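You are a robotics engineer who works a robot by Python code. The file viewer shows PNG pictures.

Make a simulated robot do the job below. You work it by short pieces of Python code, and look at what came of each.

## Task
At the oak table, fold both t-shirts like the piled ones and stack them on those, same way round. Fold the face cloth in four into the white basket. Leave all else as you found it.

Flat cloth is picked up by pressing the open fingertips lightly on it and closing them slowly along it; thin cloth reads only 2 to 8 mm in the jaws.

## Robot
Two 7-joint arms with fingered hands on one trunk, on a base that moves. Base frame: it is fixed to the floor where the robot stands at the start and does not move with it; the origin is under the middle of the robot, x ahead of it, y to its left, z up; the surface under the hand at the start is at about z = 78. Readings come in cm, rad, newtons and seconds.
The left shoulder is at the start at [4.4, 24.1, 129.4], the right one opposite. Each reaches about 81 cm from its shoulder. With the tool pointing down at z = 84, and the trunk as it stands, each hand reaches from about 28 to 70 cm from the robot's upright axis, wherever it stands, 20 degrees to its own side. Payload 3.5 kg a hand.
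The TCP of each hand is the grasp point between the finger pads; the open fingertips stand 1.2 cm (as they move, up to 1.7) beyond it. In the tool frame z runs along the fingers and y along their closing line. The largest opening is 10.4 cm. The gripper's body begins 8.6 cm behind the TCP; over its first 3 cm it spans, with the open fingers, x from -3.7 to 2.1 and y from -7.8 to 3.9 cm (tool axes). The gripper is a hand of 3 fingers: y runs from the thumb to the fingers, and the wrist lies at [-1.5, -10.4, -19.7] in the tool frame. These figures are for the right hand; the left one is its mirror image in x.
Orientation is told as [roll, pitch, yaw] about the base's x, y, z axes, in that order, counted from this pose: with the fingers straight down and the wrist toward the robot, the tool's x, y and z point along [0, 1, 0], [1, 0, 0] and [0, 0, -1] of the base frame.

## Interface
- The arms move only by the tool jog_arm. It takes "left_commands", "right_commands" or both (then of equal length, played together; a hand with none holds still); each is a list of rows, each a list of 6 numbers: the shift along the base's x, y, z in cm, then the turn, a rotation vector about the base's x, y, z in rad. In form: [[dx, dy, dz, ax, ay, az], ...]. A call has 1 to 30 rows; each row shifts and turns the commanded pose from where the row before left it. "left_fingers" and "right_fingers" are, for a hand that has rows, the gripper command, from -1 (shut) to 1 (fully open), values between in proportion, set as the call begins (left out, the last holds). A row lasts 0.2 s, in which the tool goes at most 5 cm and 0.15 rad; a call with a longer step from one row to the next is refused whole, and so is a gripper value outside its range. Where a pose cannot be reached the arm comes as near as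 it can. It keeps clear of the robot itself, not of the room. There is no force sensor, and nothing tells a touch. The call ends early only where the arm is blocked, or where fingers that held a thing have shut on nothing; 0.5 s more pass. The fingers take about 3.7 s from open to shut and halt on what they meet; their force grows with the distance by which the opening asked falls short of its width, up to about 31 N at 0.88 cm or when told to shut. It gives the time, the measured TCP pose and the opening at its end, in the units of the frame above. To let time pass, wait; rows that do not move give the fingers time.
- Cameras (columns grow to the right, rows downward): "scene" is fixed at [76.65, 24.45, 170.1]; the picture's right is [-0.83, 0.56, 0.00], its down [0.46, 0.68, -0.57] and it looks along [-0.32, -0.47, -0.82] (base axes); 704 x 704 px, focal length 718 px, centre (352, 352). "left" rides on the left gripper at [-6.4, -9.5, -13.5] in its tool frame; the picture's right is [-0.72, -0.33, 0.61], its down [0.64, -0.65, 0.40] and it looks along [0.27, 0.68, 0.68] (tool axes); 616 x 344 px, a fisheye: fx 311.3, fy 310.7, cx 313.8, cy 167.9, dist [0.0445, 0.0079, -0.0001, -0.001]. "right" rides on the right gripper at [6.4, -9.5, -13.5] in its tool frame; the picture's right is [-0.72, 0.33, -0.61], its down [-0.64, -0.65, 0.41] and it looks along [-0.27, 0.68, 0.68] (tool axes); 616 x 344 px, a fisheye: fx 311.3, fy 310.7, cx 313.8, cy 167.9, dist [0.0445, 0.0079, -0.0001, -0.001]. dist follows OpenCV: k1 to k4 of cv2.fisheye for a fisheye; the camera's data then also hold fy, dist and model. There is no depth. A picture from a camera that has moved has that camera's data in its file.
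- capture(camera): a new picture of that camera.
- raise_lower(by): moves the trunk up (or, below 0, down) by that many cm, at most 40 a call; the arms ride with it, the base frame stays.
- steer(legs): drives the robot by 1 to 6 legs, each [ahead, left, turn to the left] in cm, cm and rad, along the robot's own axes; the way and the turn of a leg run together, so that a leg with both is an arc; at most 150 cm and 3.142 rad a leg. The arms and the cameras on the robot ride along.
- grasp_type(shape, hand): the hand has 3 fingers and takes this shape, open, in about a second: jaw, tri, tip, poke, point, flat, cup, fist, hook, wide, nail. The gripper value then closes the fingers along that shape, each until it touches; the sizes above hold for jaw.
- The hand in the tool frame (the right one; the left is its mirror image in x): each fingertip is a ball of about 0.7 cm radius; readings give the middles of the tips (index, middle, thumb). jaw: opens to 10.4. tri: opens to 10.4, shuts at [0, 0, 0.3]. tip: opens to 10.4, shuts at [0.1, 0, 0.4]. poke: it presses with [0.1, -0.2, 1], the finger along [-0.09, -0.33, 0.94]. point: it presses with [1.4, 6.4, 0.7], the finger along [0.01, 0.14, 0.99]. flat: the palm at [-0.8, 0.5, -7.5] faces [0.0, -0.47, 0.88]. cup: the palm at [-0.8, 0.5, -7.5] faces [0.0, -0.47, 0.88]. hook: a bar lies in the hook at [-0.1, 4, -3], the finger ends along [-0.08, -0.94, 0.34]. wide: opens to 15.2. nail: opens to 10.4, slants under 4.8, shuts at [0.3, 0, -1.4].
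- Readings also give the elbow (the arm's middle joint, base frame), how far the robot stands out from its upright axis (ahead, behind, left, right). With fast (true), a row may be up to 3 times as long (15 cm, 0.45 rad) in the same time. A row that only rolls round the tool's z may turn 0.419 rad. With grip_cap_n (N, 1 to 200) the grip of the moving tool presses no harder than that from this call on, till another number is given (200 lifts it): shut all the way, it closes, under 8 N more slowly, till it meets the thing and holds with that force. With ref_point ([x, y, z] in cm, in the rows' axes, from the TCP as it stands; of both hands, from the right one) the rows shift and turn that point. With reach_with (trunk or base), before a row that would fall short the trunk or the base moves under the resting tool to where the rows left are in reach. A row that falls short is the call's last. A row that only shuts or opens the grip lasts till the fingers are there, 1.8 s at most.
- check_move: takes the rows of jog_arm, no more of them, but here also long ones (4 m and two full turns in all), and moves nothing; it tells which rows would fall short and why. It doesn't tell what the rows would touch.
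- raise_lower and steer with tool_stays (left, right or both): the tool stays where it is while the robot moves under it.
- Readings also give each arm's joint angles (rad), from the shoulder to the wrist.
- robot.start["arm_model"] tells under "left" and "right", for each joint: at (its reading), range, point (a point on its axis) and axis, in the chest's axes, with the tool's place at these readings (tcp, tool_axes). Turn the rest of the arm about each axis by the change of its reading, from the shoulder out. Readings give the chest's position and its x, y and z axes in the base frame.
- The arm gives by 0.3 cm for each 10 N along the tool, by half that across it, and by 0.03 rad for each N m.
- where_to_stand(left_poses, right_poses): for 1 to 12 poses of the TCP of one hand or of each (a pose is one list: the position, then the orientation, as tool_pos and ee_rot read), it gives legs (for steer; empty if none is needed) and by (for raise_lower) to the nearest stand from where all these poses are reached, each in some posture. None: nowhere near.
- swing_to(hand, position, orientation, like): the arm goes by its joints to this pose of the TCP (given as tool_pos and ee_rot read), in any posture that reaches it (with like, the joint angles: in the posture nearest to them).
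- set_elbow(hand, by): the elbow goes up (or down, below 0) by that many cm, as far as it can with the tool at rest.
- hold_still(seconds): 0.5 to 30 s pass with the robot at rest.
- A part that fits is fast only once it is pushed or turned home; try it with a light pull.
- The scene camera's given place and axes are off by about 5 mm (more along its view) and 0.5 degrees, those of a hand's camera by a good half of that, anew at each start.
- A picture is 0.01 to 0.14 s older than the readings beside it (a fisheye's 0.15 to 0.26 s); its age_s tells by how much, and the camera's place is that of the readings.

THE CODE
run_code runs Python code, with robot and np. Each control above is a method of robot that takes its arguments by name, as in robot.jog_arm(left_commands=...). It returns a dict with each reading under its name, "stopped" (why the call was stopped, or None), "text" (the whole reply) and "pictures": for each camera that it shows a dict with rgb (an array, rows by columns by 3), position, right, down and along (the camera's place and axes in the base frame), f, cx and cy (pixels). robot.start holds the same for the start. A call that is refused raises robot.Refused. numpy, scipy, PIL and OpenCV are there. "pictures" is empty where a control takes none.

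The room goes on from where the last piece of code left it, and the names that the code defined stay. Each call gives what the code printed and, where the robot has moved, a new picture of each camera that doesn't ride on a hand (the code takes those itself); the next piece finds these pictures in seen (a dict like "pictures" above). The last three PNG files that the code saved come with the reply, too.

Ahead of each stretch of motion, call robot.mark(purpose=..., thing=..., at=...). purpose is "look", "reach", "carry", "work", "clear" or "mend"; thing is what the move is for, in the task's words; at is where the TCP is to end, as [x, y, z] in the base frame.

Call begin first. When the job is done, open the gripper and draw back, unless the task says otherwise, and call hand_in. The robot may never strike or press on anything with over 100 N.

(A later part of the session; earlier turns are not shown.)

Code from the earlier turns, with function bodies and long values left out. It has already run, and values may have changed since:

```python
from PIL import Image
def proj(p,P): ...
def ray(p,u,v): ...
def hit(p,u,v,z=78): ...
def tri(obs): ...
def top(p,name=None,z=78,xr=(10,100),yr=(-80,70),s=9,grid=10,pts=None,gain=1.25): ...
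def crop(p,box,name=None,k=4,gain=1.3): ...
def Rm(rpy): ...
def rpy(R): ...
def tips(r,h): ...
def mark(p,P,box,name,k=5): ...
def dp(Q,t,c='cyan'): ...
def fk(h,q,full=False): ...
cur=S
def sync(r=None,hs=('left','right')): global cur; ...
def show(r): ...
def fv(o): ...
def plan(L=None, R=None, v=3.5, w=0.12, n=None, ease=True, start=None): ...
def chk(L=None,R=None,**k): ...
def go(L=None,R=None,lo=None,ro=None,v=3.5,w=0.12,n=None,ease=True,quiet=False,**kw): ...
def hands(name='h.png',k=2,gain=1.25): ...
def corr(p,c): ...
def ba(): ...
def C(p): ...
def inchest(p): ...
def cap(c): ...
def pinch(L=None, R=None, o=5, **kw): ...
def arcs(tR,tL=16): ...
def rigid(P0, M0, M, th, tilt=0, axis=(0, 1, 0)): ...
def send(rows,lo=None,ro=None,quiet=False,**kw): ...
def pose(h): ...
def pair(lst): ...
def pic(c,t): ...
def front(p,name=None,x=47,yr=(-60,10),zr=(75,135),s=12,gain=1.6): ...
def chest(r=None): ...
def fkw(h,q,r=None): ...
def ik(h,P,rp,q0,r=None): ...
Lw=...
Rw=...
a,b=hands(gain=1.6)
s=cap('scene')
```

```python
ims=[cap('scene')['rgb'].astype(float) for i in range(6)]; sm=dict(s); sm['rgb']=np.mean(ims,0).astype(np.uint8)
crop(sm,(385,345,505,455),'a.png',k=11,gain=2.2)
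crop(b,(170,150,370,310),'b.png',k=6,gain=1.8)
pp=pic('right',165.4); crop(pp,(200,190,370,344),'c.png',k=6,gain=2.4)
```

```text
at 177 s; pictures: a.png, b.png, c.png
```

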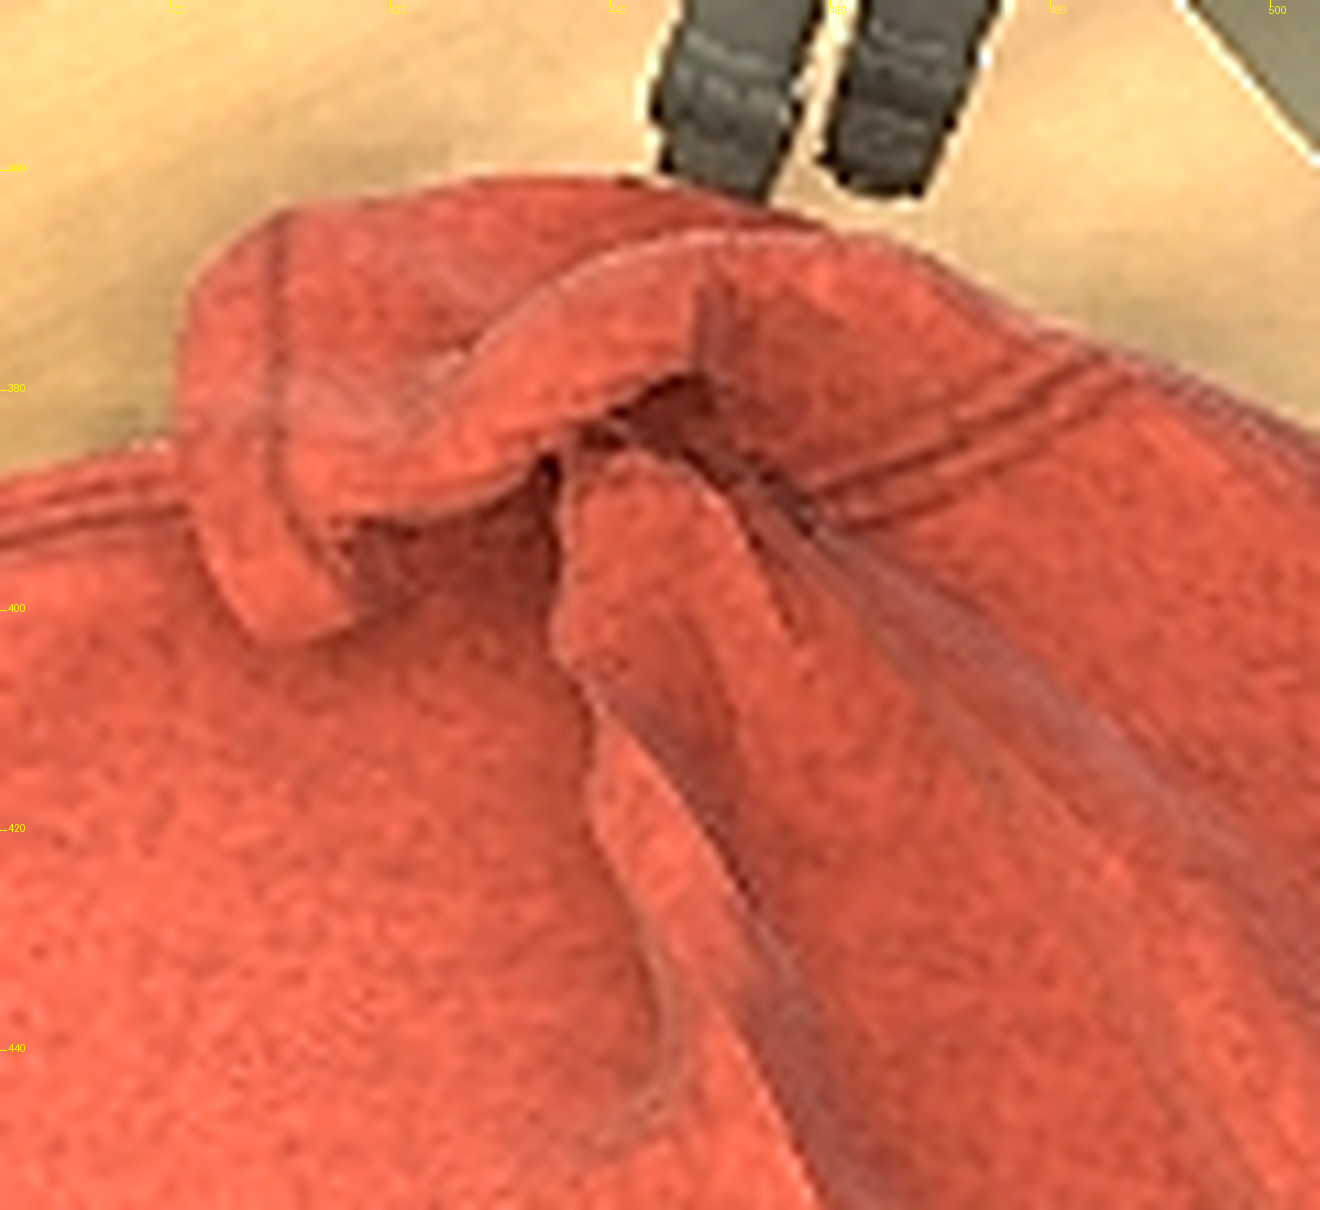

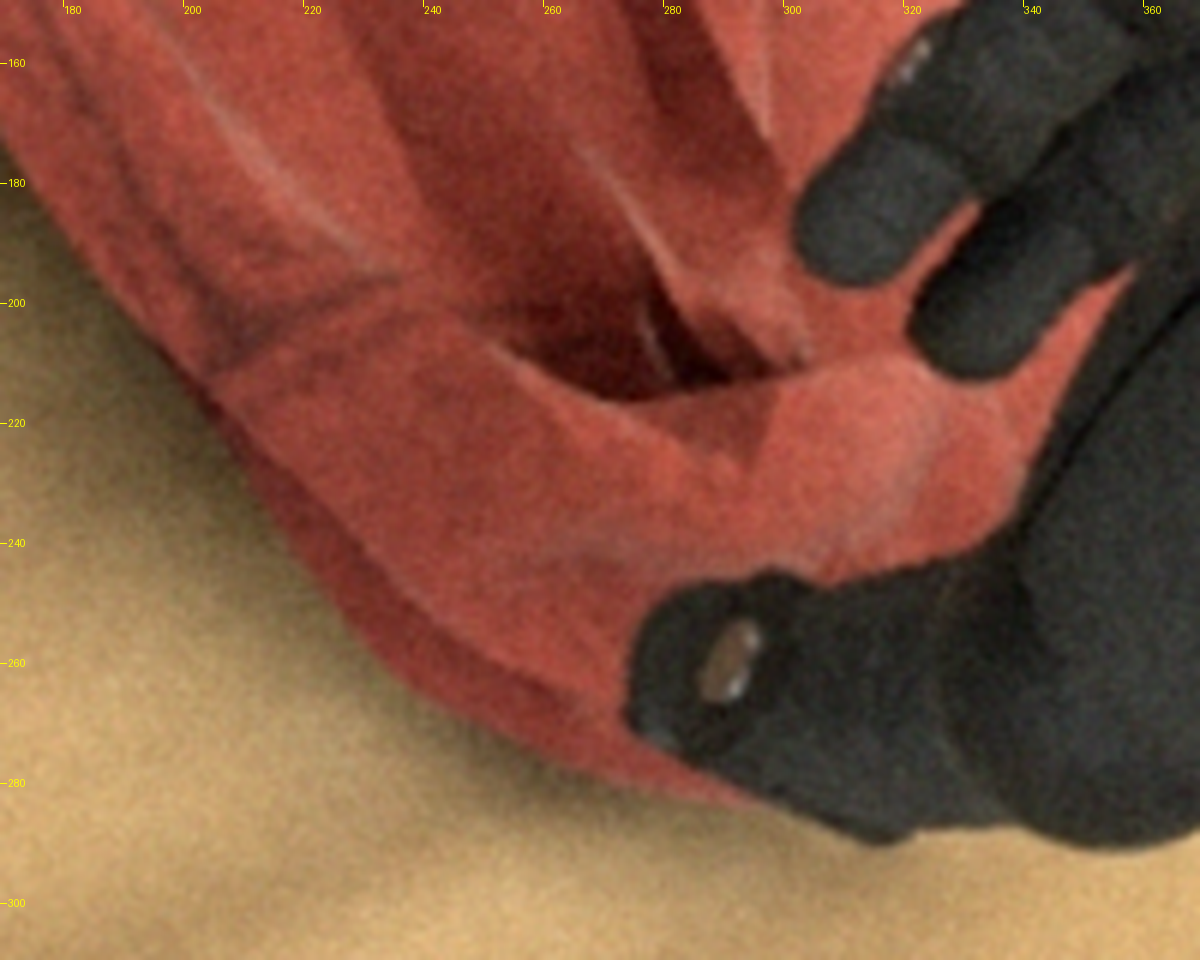

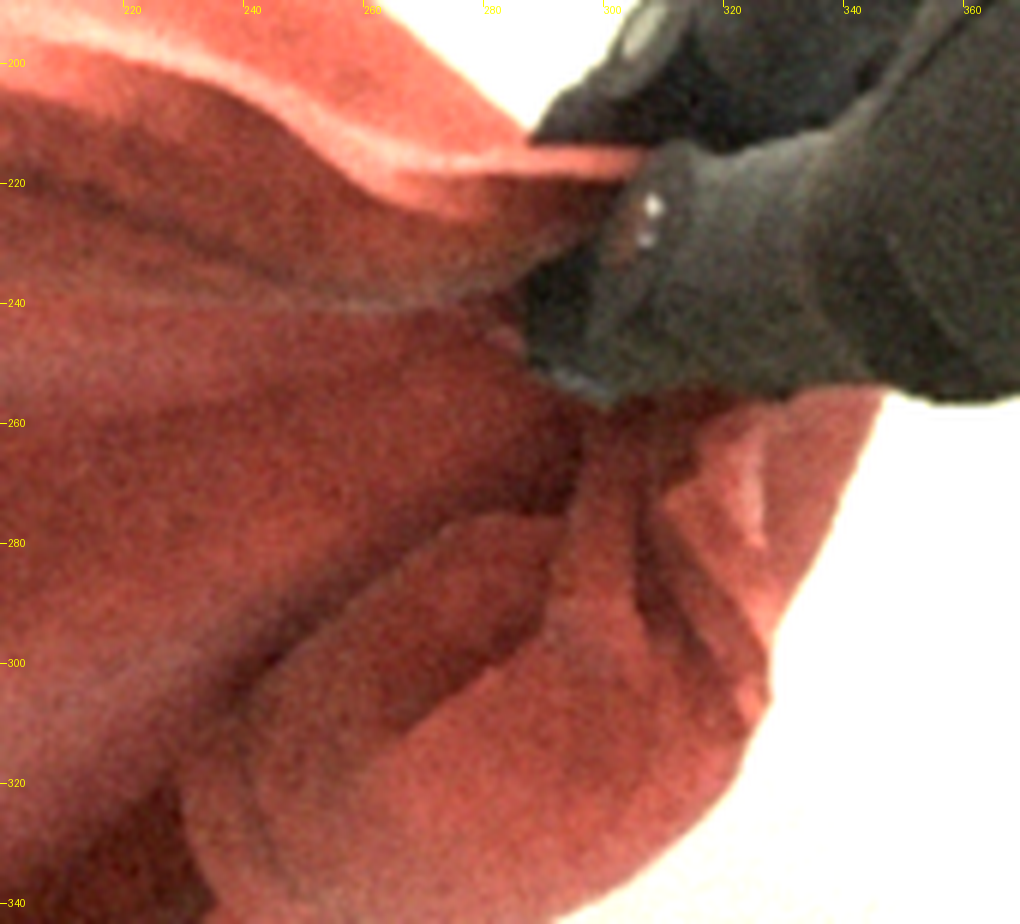

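```python
Rw=[[34,-19.5,87,0,-5,60],[37.6,-20.7,84,0,-9,82],[37.8,-20.7,79.7,0,-9,82]]
robot.mark(purpose='reach',thing='red t-shirt',at=[37.8,-20.7,79.7])
if chk(None,Rw,v=2):
    go(None,Rw,v=2,ro=4.5)
    b0=cap('right')
    pinch(None,[0,0,-.1],o=4.5,quiet=True)
    robot.mark(purpose='work',thing='red t-shirt',at=[35,-27,84])
    go(None,[[37.3,-22.5,82.5],[35,-27,84]],v=1.5)
    b=cap('right'); I=Image.new('RGB',(1232,688*2)); I.paste(crop(b0,(0,0,616,344),None,2,1.6),(0,0)); I.paste(crop(b,(0,0,616,344),None,2,1.6),(0,688)); I.save('h.png')
    s=cap('scene'); crop(s,(330,290,620,620),'a.png',k=4,gain=1.9)
```

```text
11 rows: every row is in reach
t 179.1 stopped None base [4.01, -2.83, 0.001] chest [6.81, -2.65, 129.58]
  left [33.32, 12.15, 81.95] [  0.1  -0.1 -25. ] open 0.0 err [ 0.02 -0.05 -0.05] tips [[-0.61, 0.63, 0.56], [1.09, 0.01, 0.44], [-0.19, -0.77, 0.37]] q [ 0.67  0.91 -1.67  2.17 -0.11 -1.01  1.31]
  right [37.85, -20.61, 79.73] [-0.3 -9.2 82.1] open 4.38 err [0.05 0.09 0.03] tips [[0.62, 2.98, 0.4], [-1.11, 2.9, 0.38], [-0.02, -3.11, 0.31]] q [ 1.3   0.84 -2.31  1.66  0.11  0.23  0.76]
t 185.4 stopped None base [4.01, -2.82, 0.001] chest [6.84, -2.65, 129.53]
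  left [33.34, 12.09, 81.96] [  0.   -0.1 -25. ] open 0.0 err [ 0.04 -0.11 -0.04] tips [[-0.55, 0.74, 0.5], [1.09, 0.01, 0.44], [-0.19, -0.77, 0.37]] q [ 0.67  0.91 -1.67  2.18 -0.11 -1.01  1.31]
  right [35.09, -26.85, 83.93] [-0.4 -9.2 82. ] open 0.0 err [ 0.09  0.15 -0.07] tips [[1.24, 0.2, 0.43], [-1.04, 0.3, 0.41], [-0.03, -0.52, 0.27]] q [ 1.48  1.09 -2.43  1.82 -0.12  0.31  0.9 ]
at 187 s; pictures: scene, h.png, a.png
```

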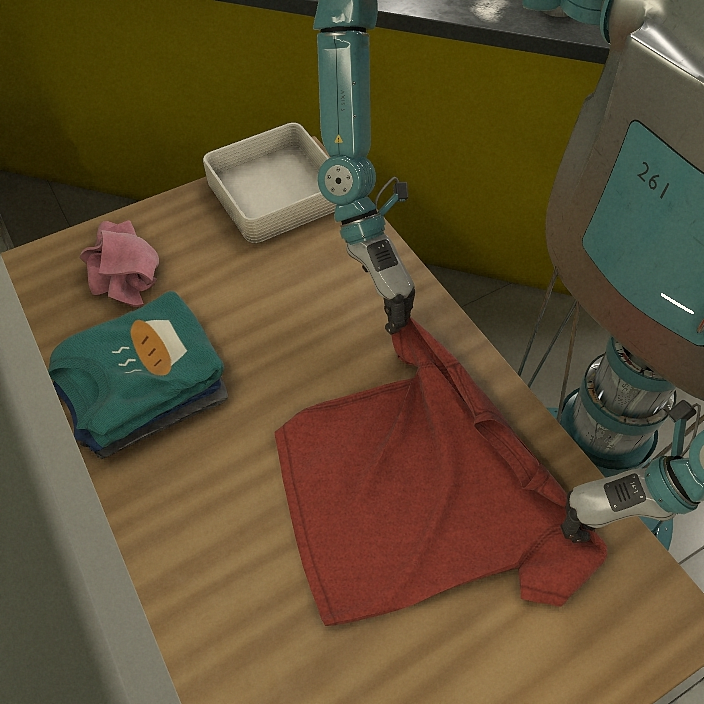

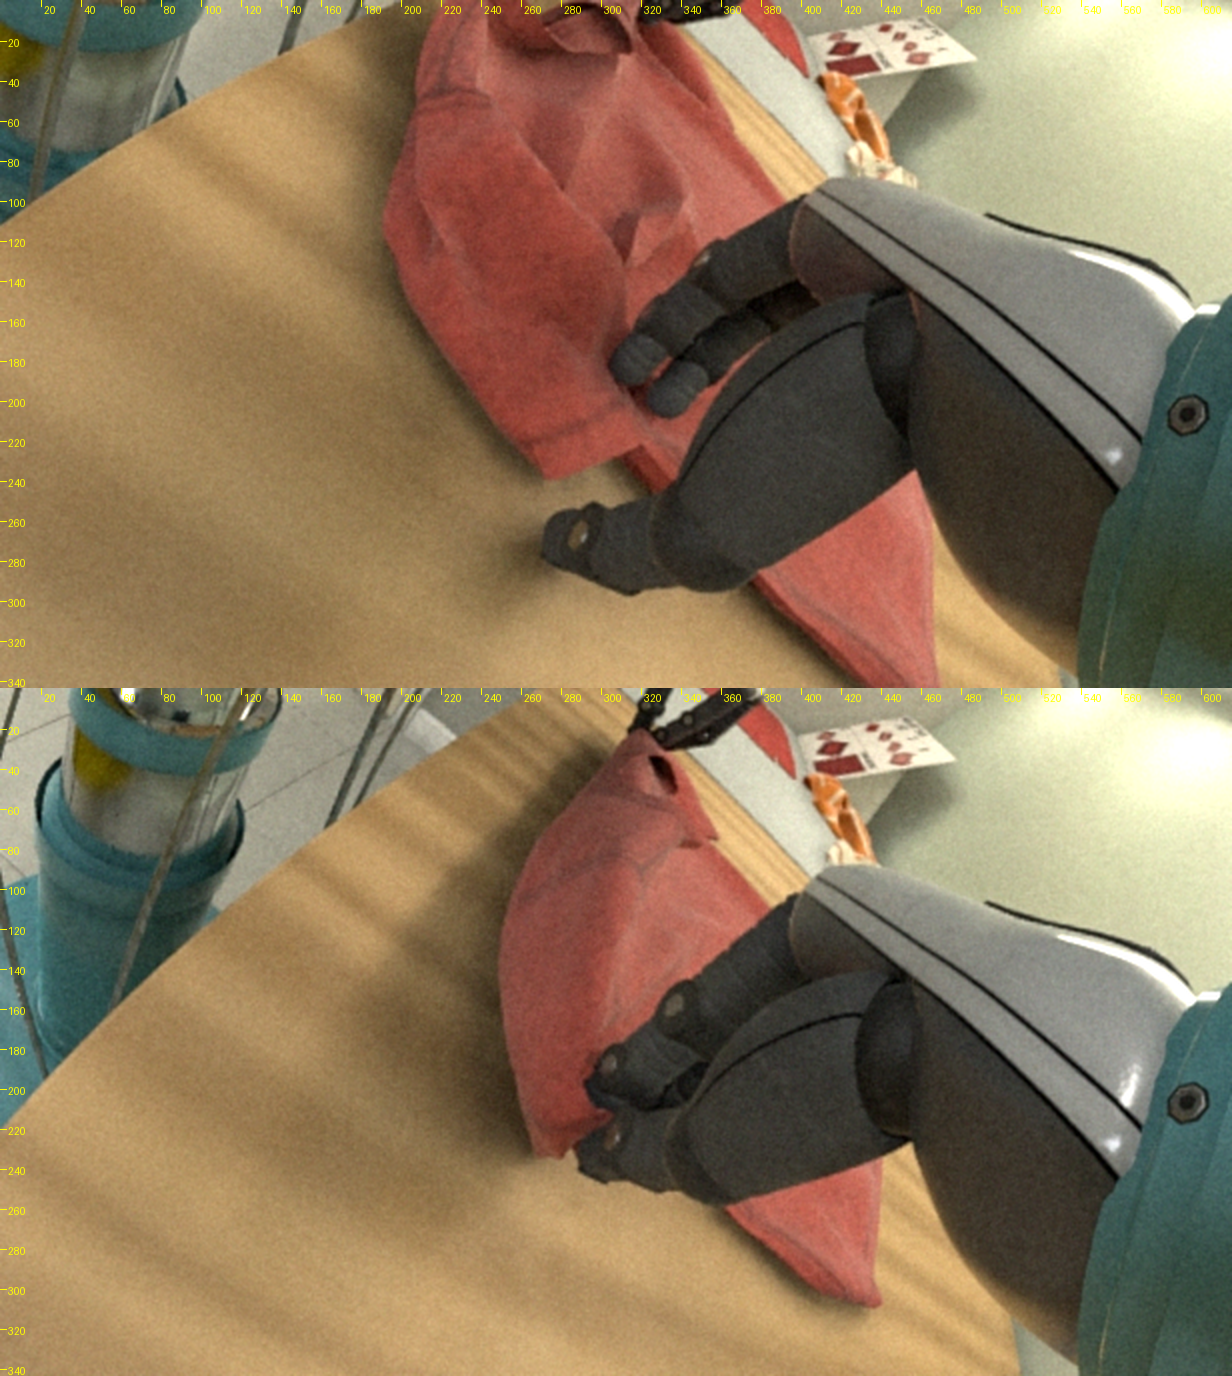

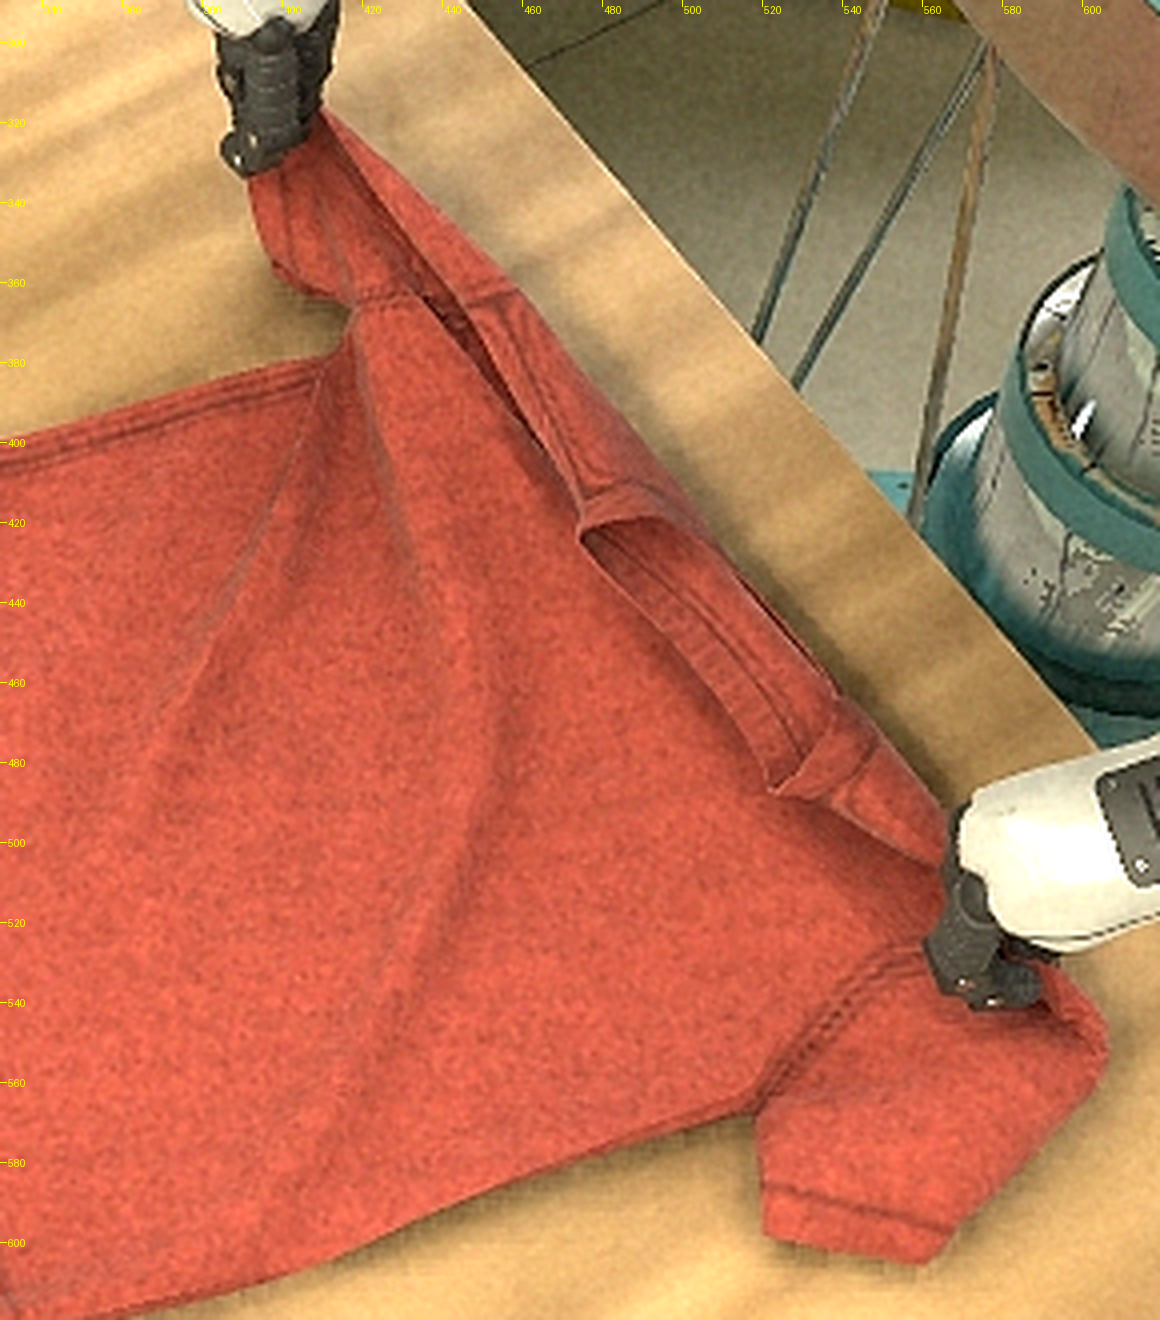

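```python
Rw=[[32,-26,85,0,-7,72],[28.5,-24,83,0,-5,62],[28.5,-23.3,81,0,-5,60]]
if chk(None,Rw,v=1.5):
    robot.mark(purpose='work',thing='red t-shirt',at=[28.5,-23.3,81])
    go(None,Rw,v=1.5)
    a,b=hands(gain=1.6); s=cap('scene'); crop(s,(330,290,620,620),'a.png',k=4,gain=1.9)
```

```text
9 rows: every row is in reach
t 190.9 stopped None base [4.01, -2.82, 0.001] chest [6.84, -2.66, 129.53]
  left [33.33, 12.16, 81.94] [  0.1  -0.1 -25. ] open 0.0 err [ 0.03 -0.04 -0.06] tips [[-0.58, 0.72, 0.46], [1.09, 0.01, 0.44], [-0.19, -0.77, 0.37]] q [ 0.67  0.91 -1.67  2.18 -0.11 -1.01  1.31]
  right [28.57, -23.22, 80.95] [ 0.  -5.  59.9] open 0.0 err [ 0.07  0.08 -0.05] tips [[0.16, 0.57, 0.51], [-1.16, 0.39, 0.48], [-0.34, -0.3, 0.38]] q [ 0.87  1.19 -1.97  2.09 -0.31 -0.27  1.08]
at 191 s; pictures: scene, h.png, a.png
```

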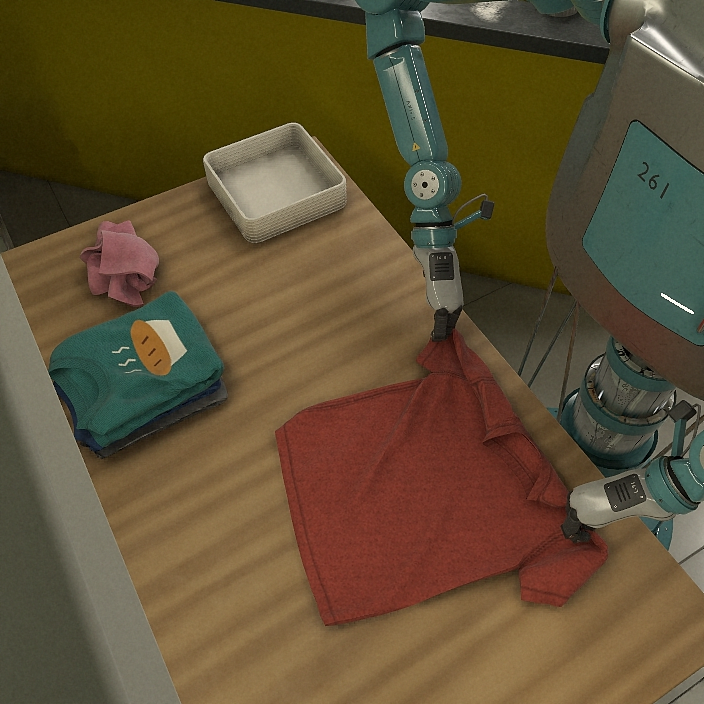

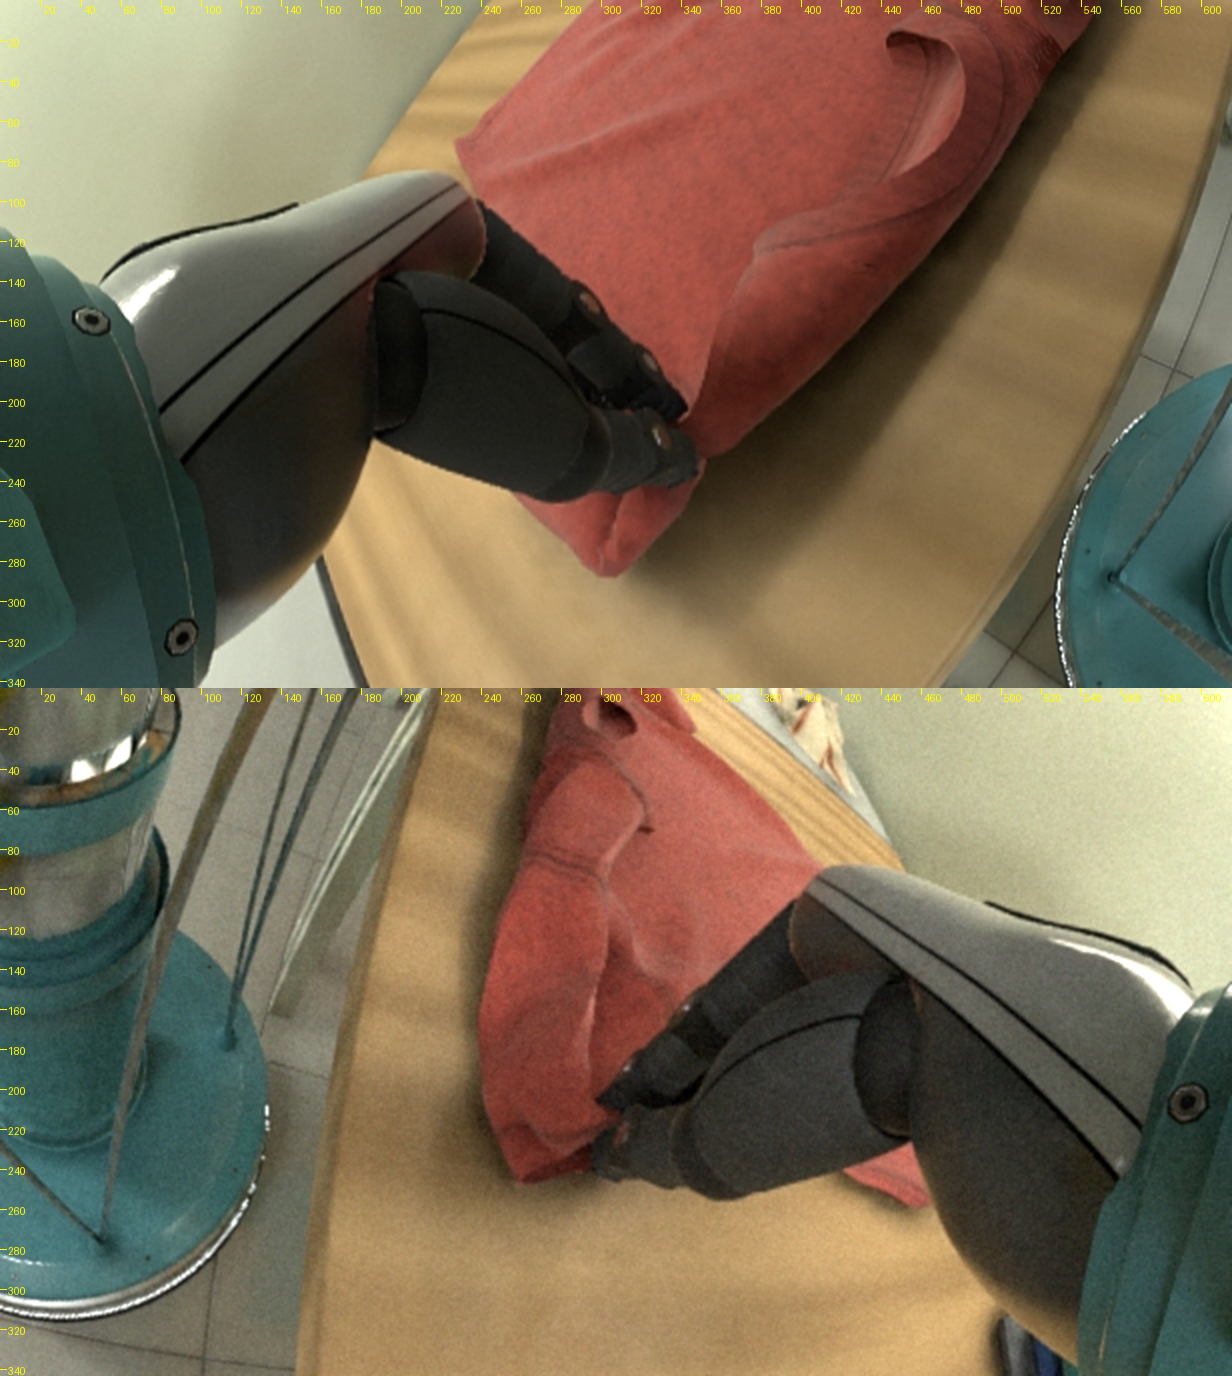

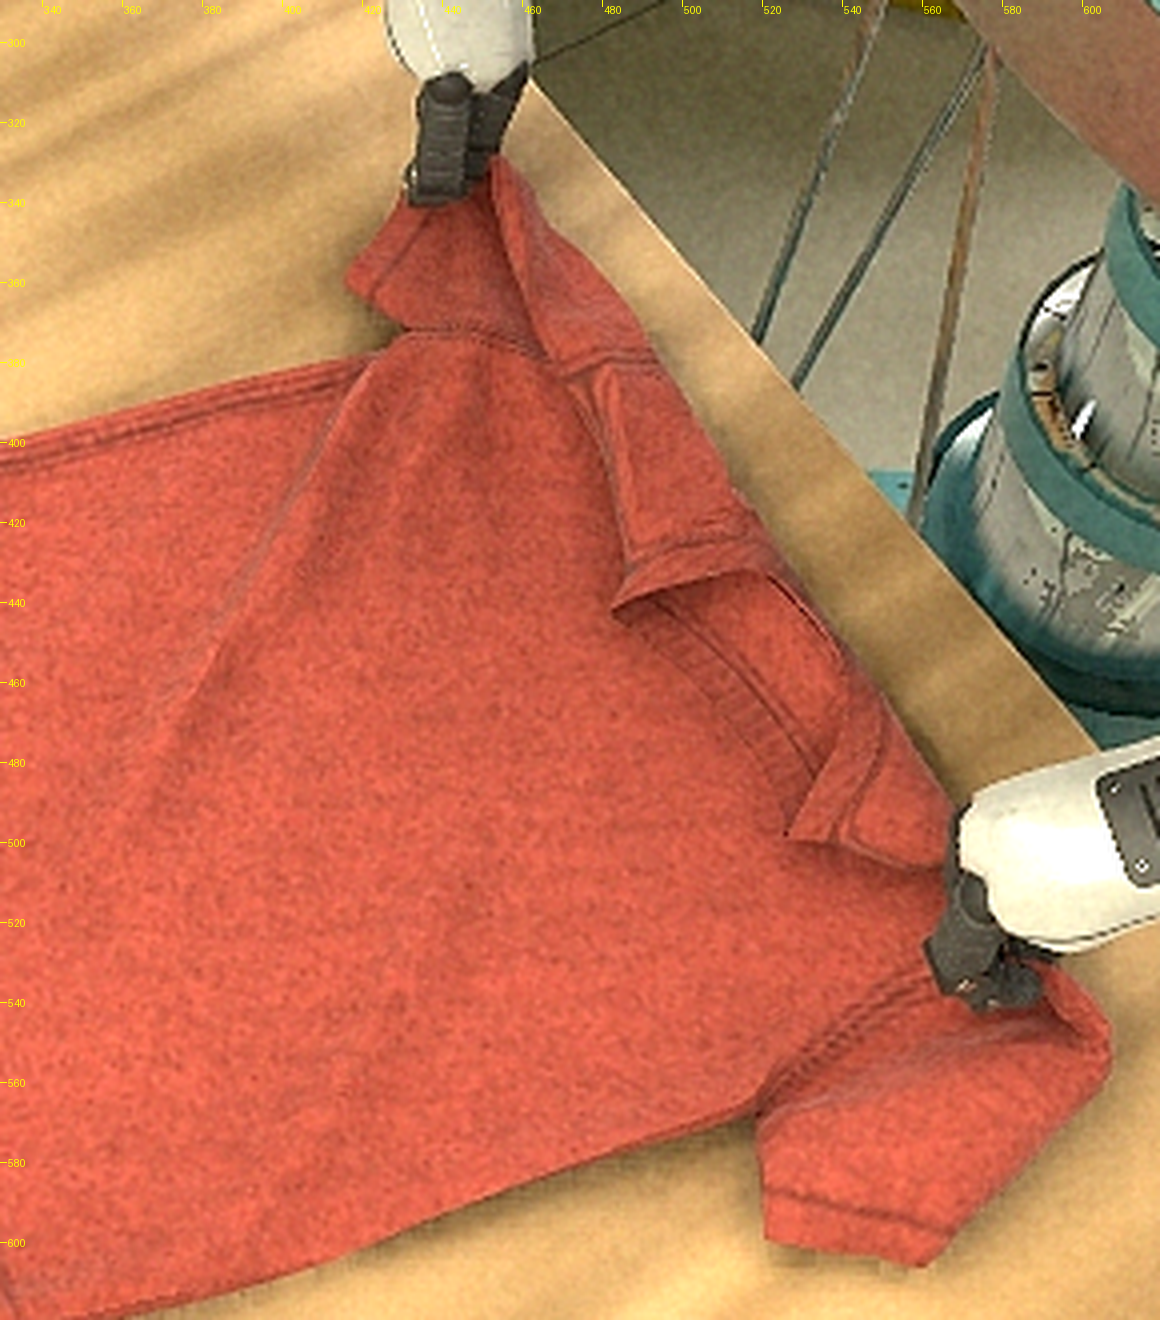

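```python
p=cap('scene')
import inspect
from PIL import Image
Image.fromarray(p['rgb']).resize((1408,1408),Image.LANCZOS).save('s.png')
print(pose('left') if True else None)
```

```text
[np.float64(33.3), np.float64(12.2), np.float64(82.0), np.float64(0.0), np.float64(-1.2722218725854067e-14), np.float64(-24.99999999999997)]
at 191 s; pictures: s.png
```

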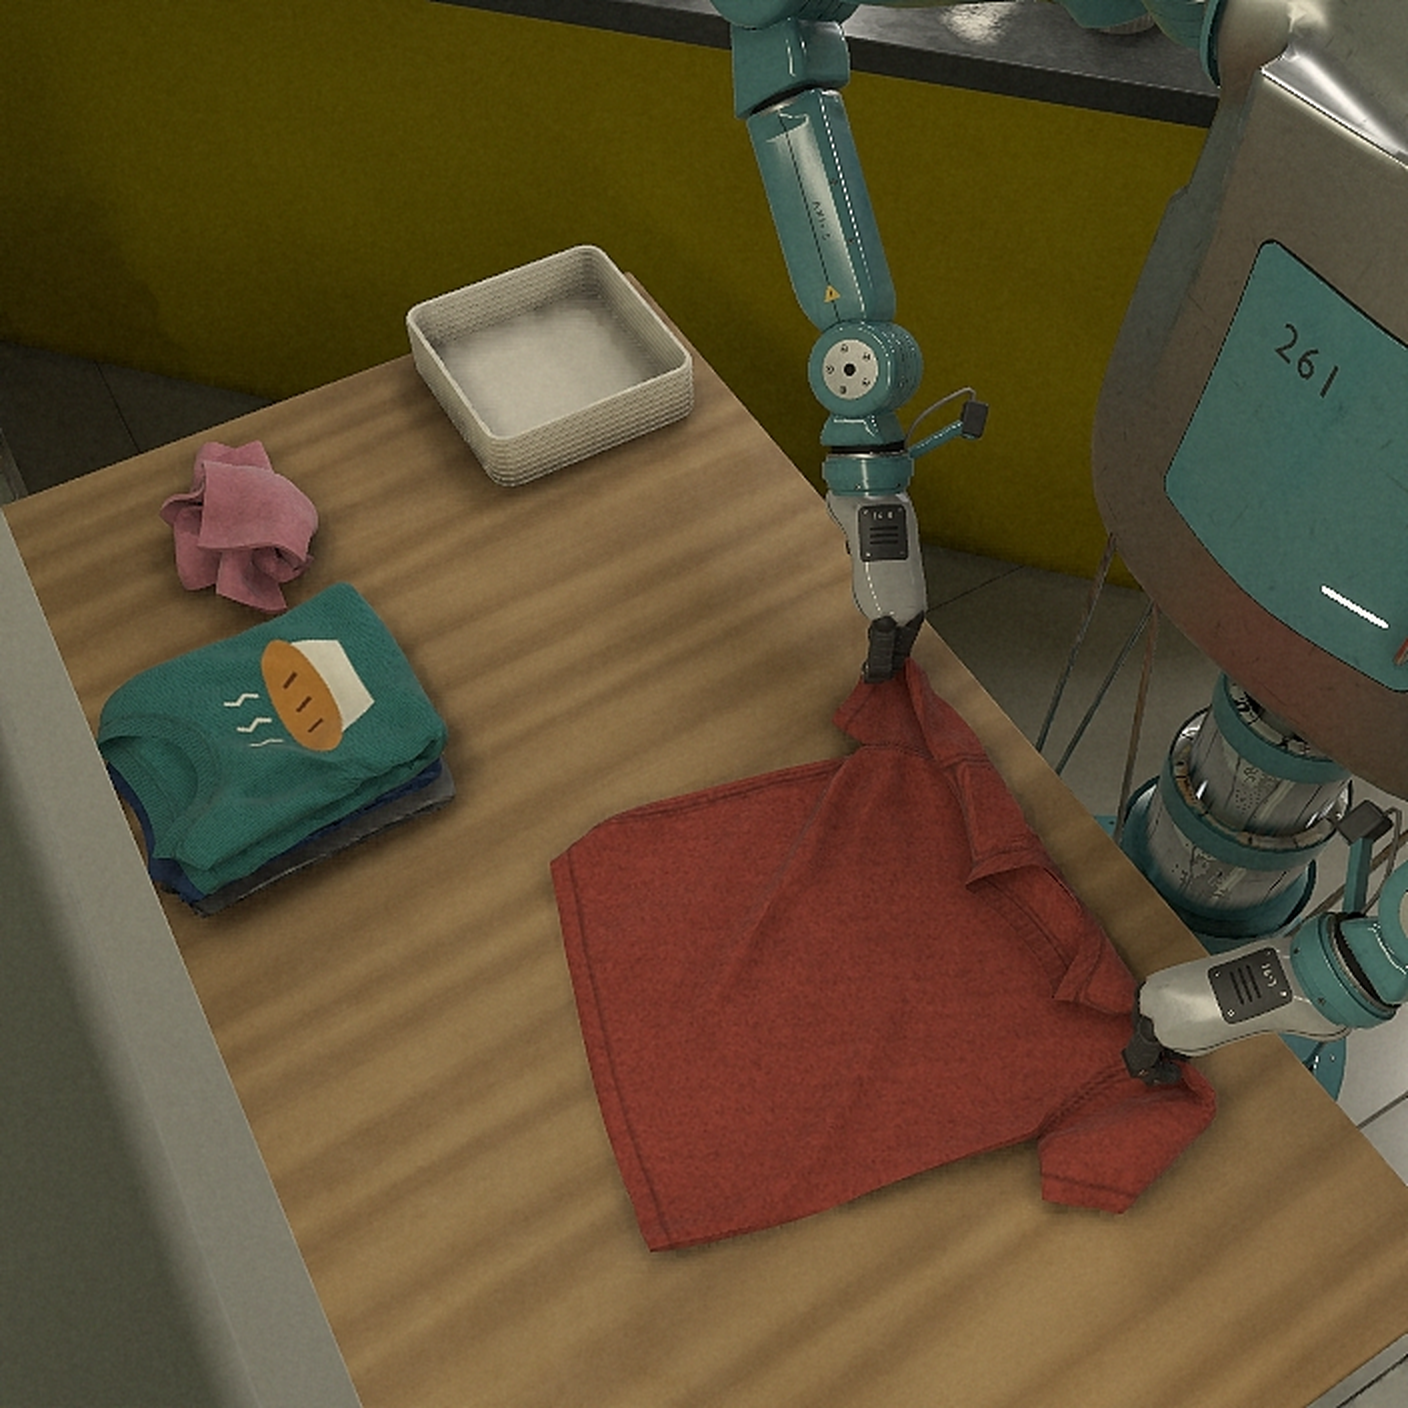

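```python
top(C(p),'t.png',z=79,xr=(18,80),yr=(-36,30),s=18,grid=5,gain=1.5)
crop(p,(400,310,630,620),'c.png',k=5,gain=1.6)
a,b=hands('h.png',2,1.5)
```

```text
at 191 s; pictures: t.png, c.png, h.png
```

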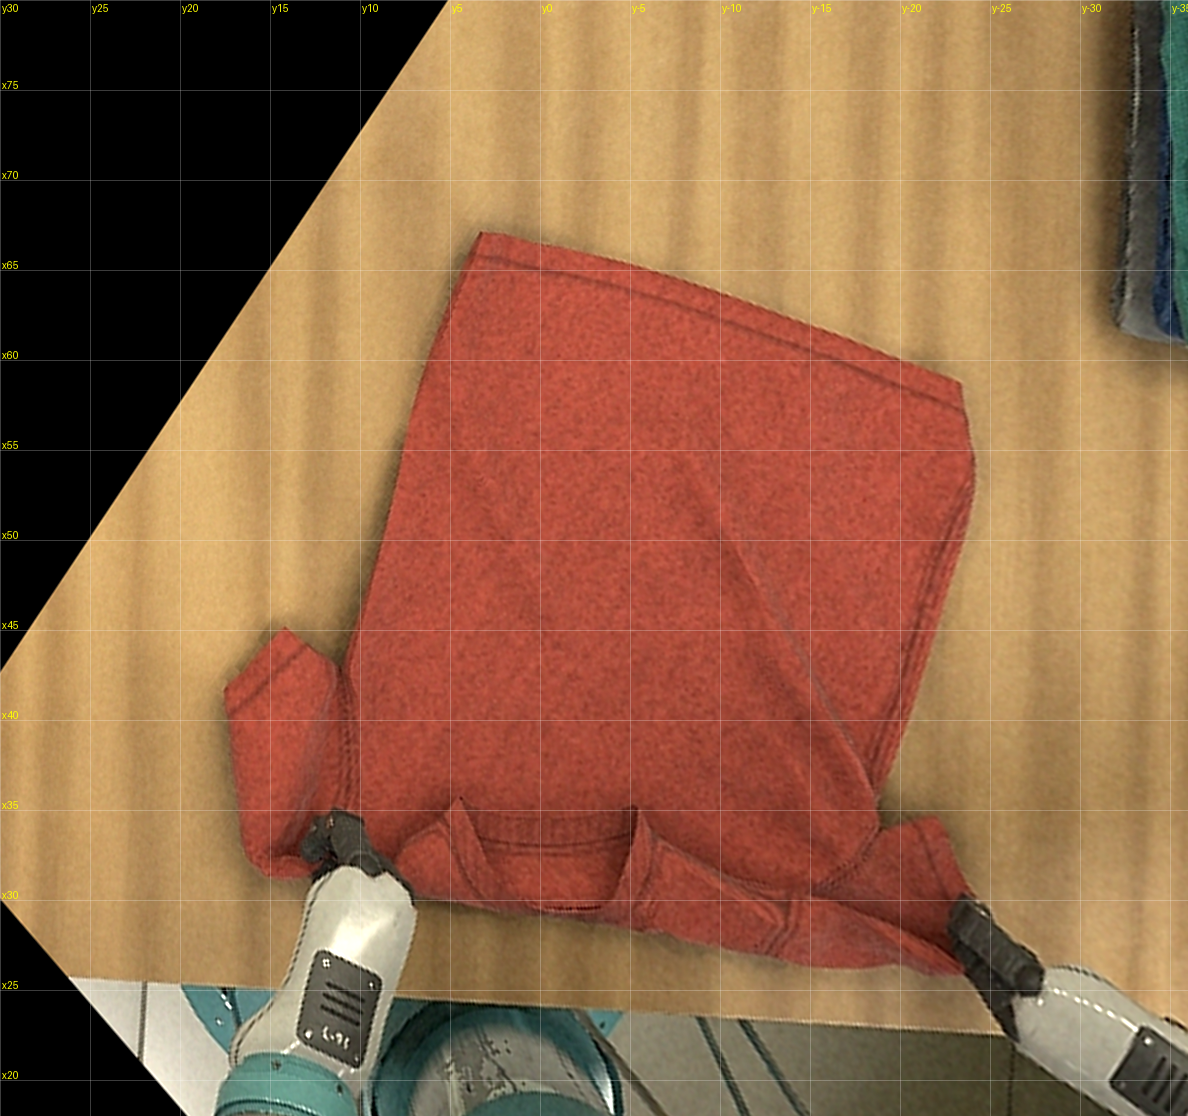

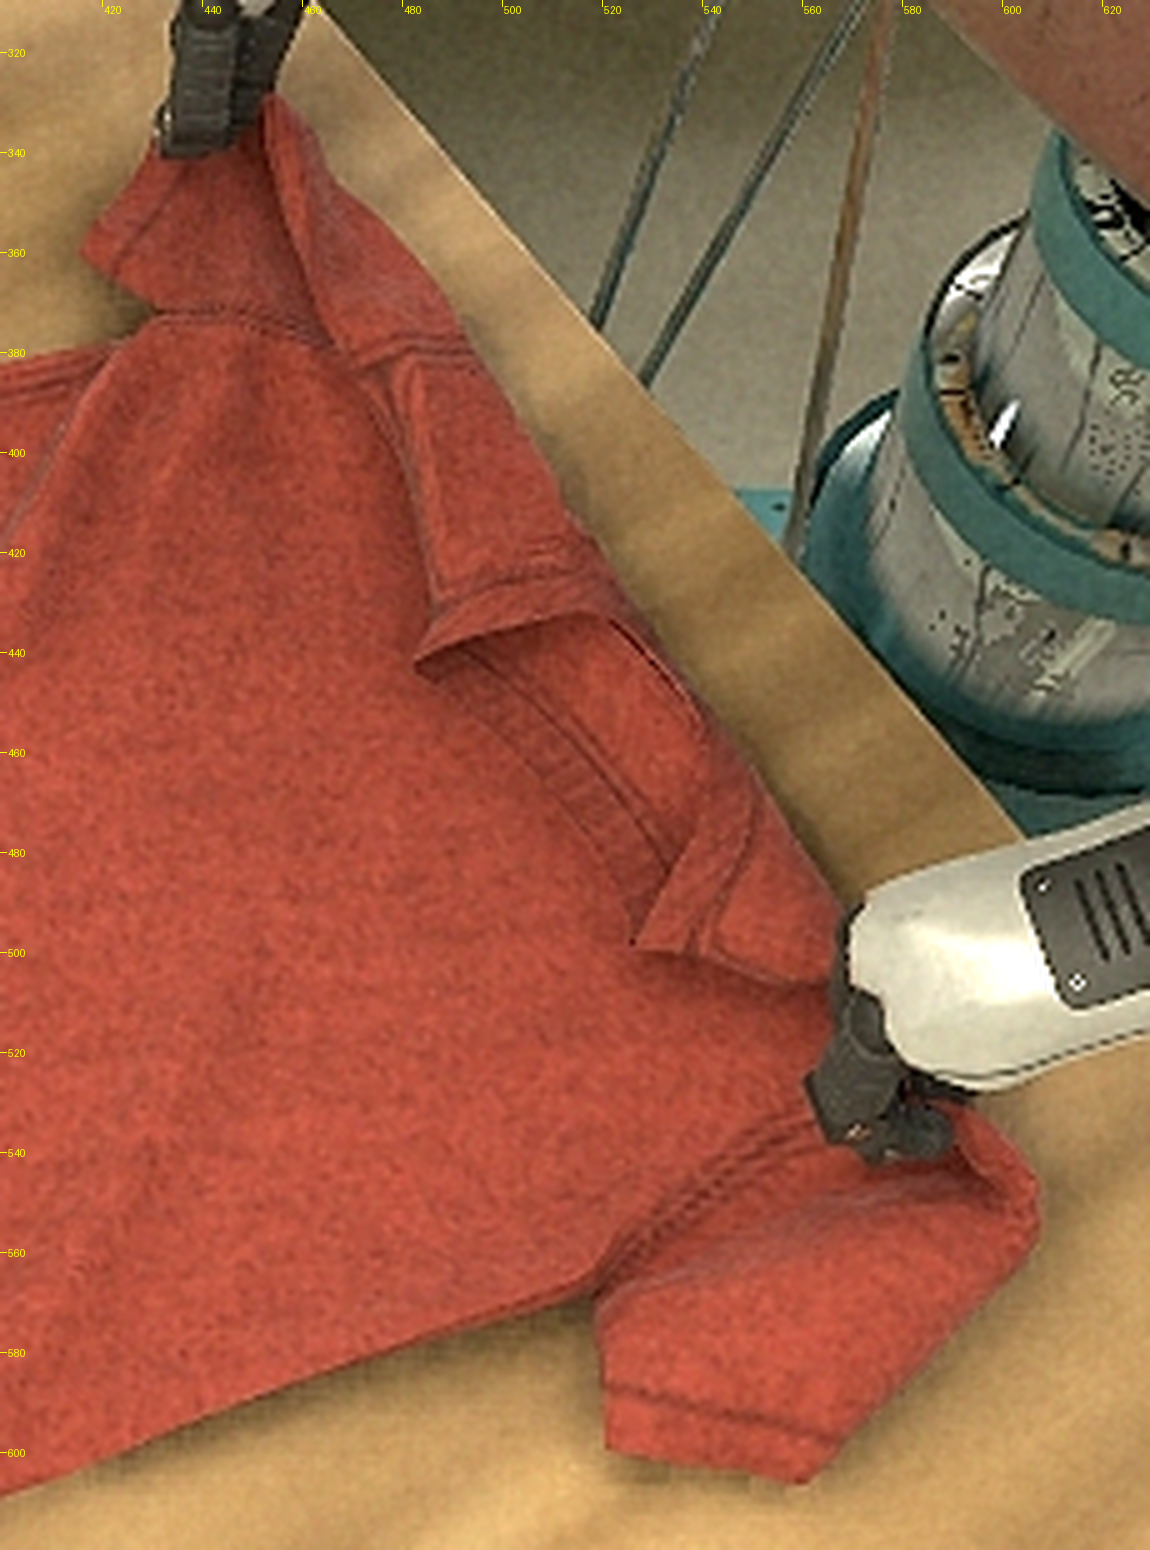

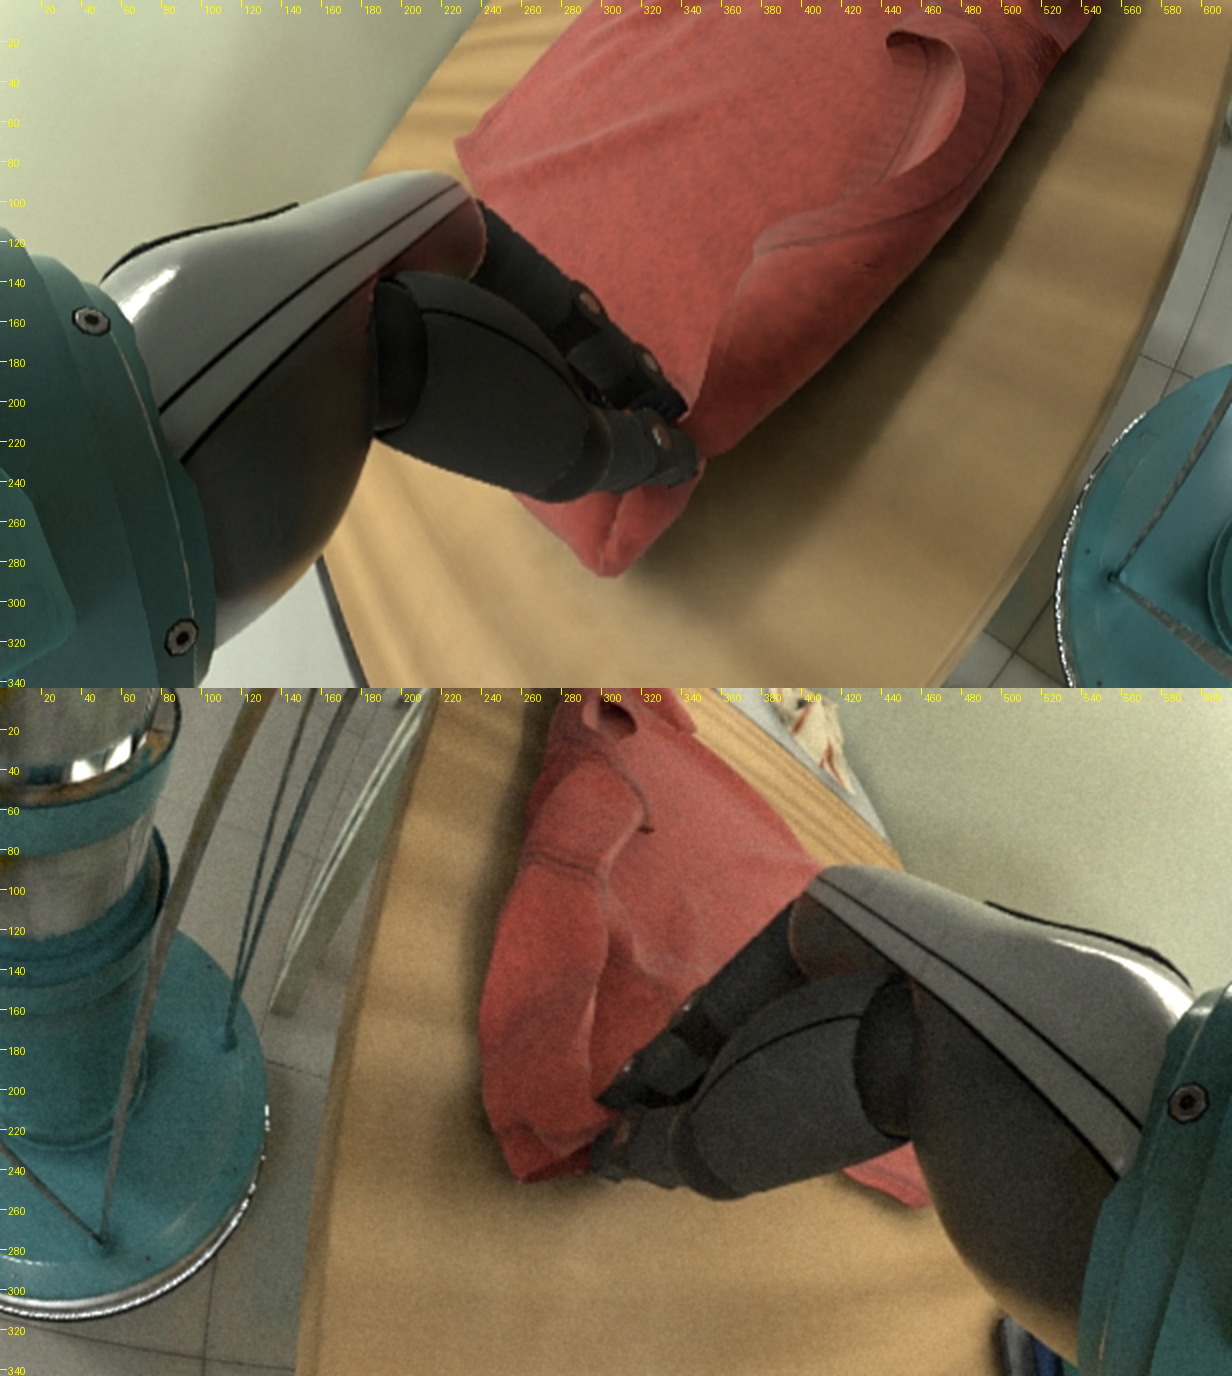

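```python
crop(b,(220,0,400,260),'c.png',k=6,gain=1.7)
crop(p,(440,330,530,450),'c2.png',k=10,gain=1.7)
print(tri([(C(p),477,382),(C(b),300,93)]))
print(tri([(C(p),483,441),(C(b),326,70),(C(a),443,19)]))
print(tri([(C(p),493,380),(C(b),262,84)]))
```

```text
(array([ 29.99236936, -12.61433475,  80.91142368]), [array([3.1, 0. ]), array([3.3, 4.6])])
(array([35.16125297, -5.14461864, 79.70845371]), [array([1.2, 0.2]), array([1.5, 1.3]), array([0.7, 0.2])])
(array([ 27.22052086, -12.09490108,  79.78948464]), [array([ 2.7, -0.2]), array([2.9, 4.2])])
at 191 s; pictures: c.png, c2.png
```

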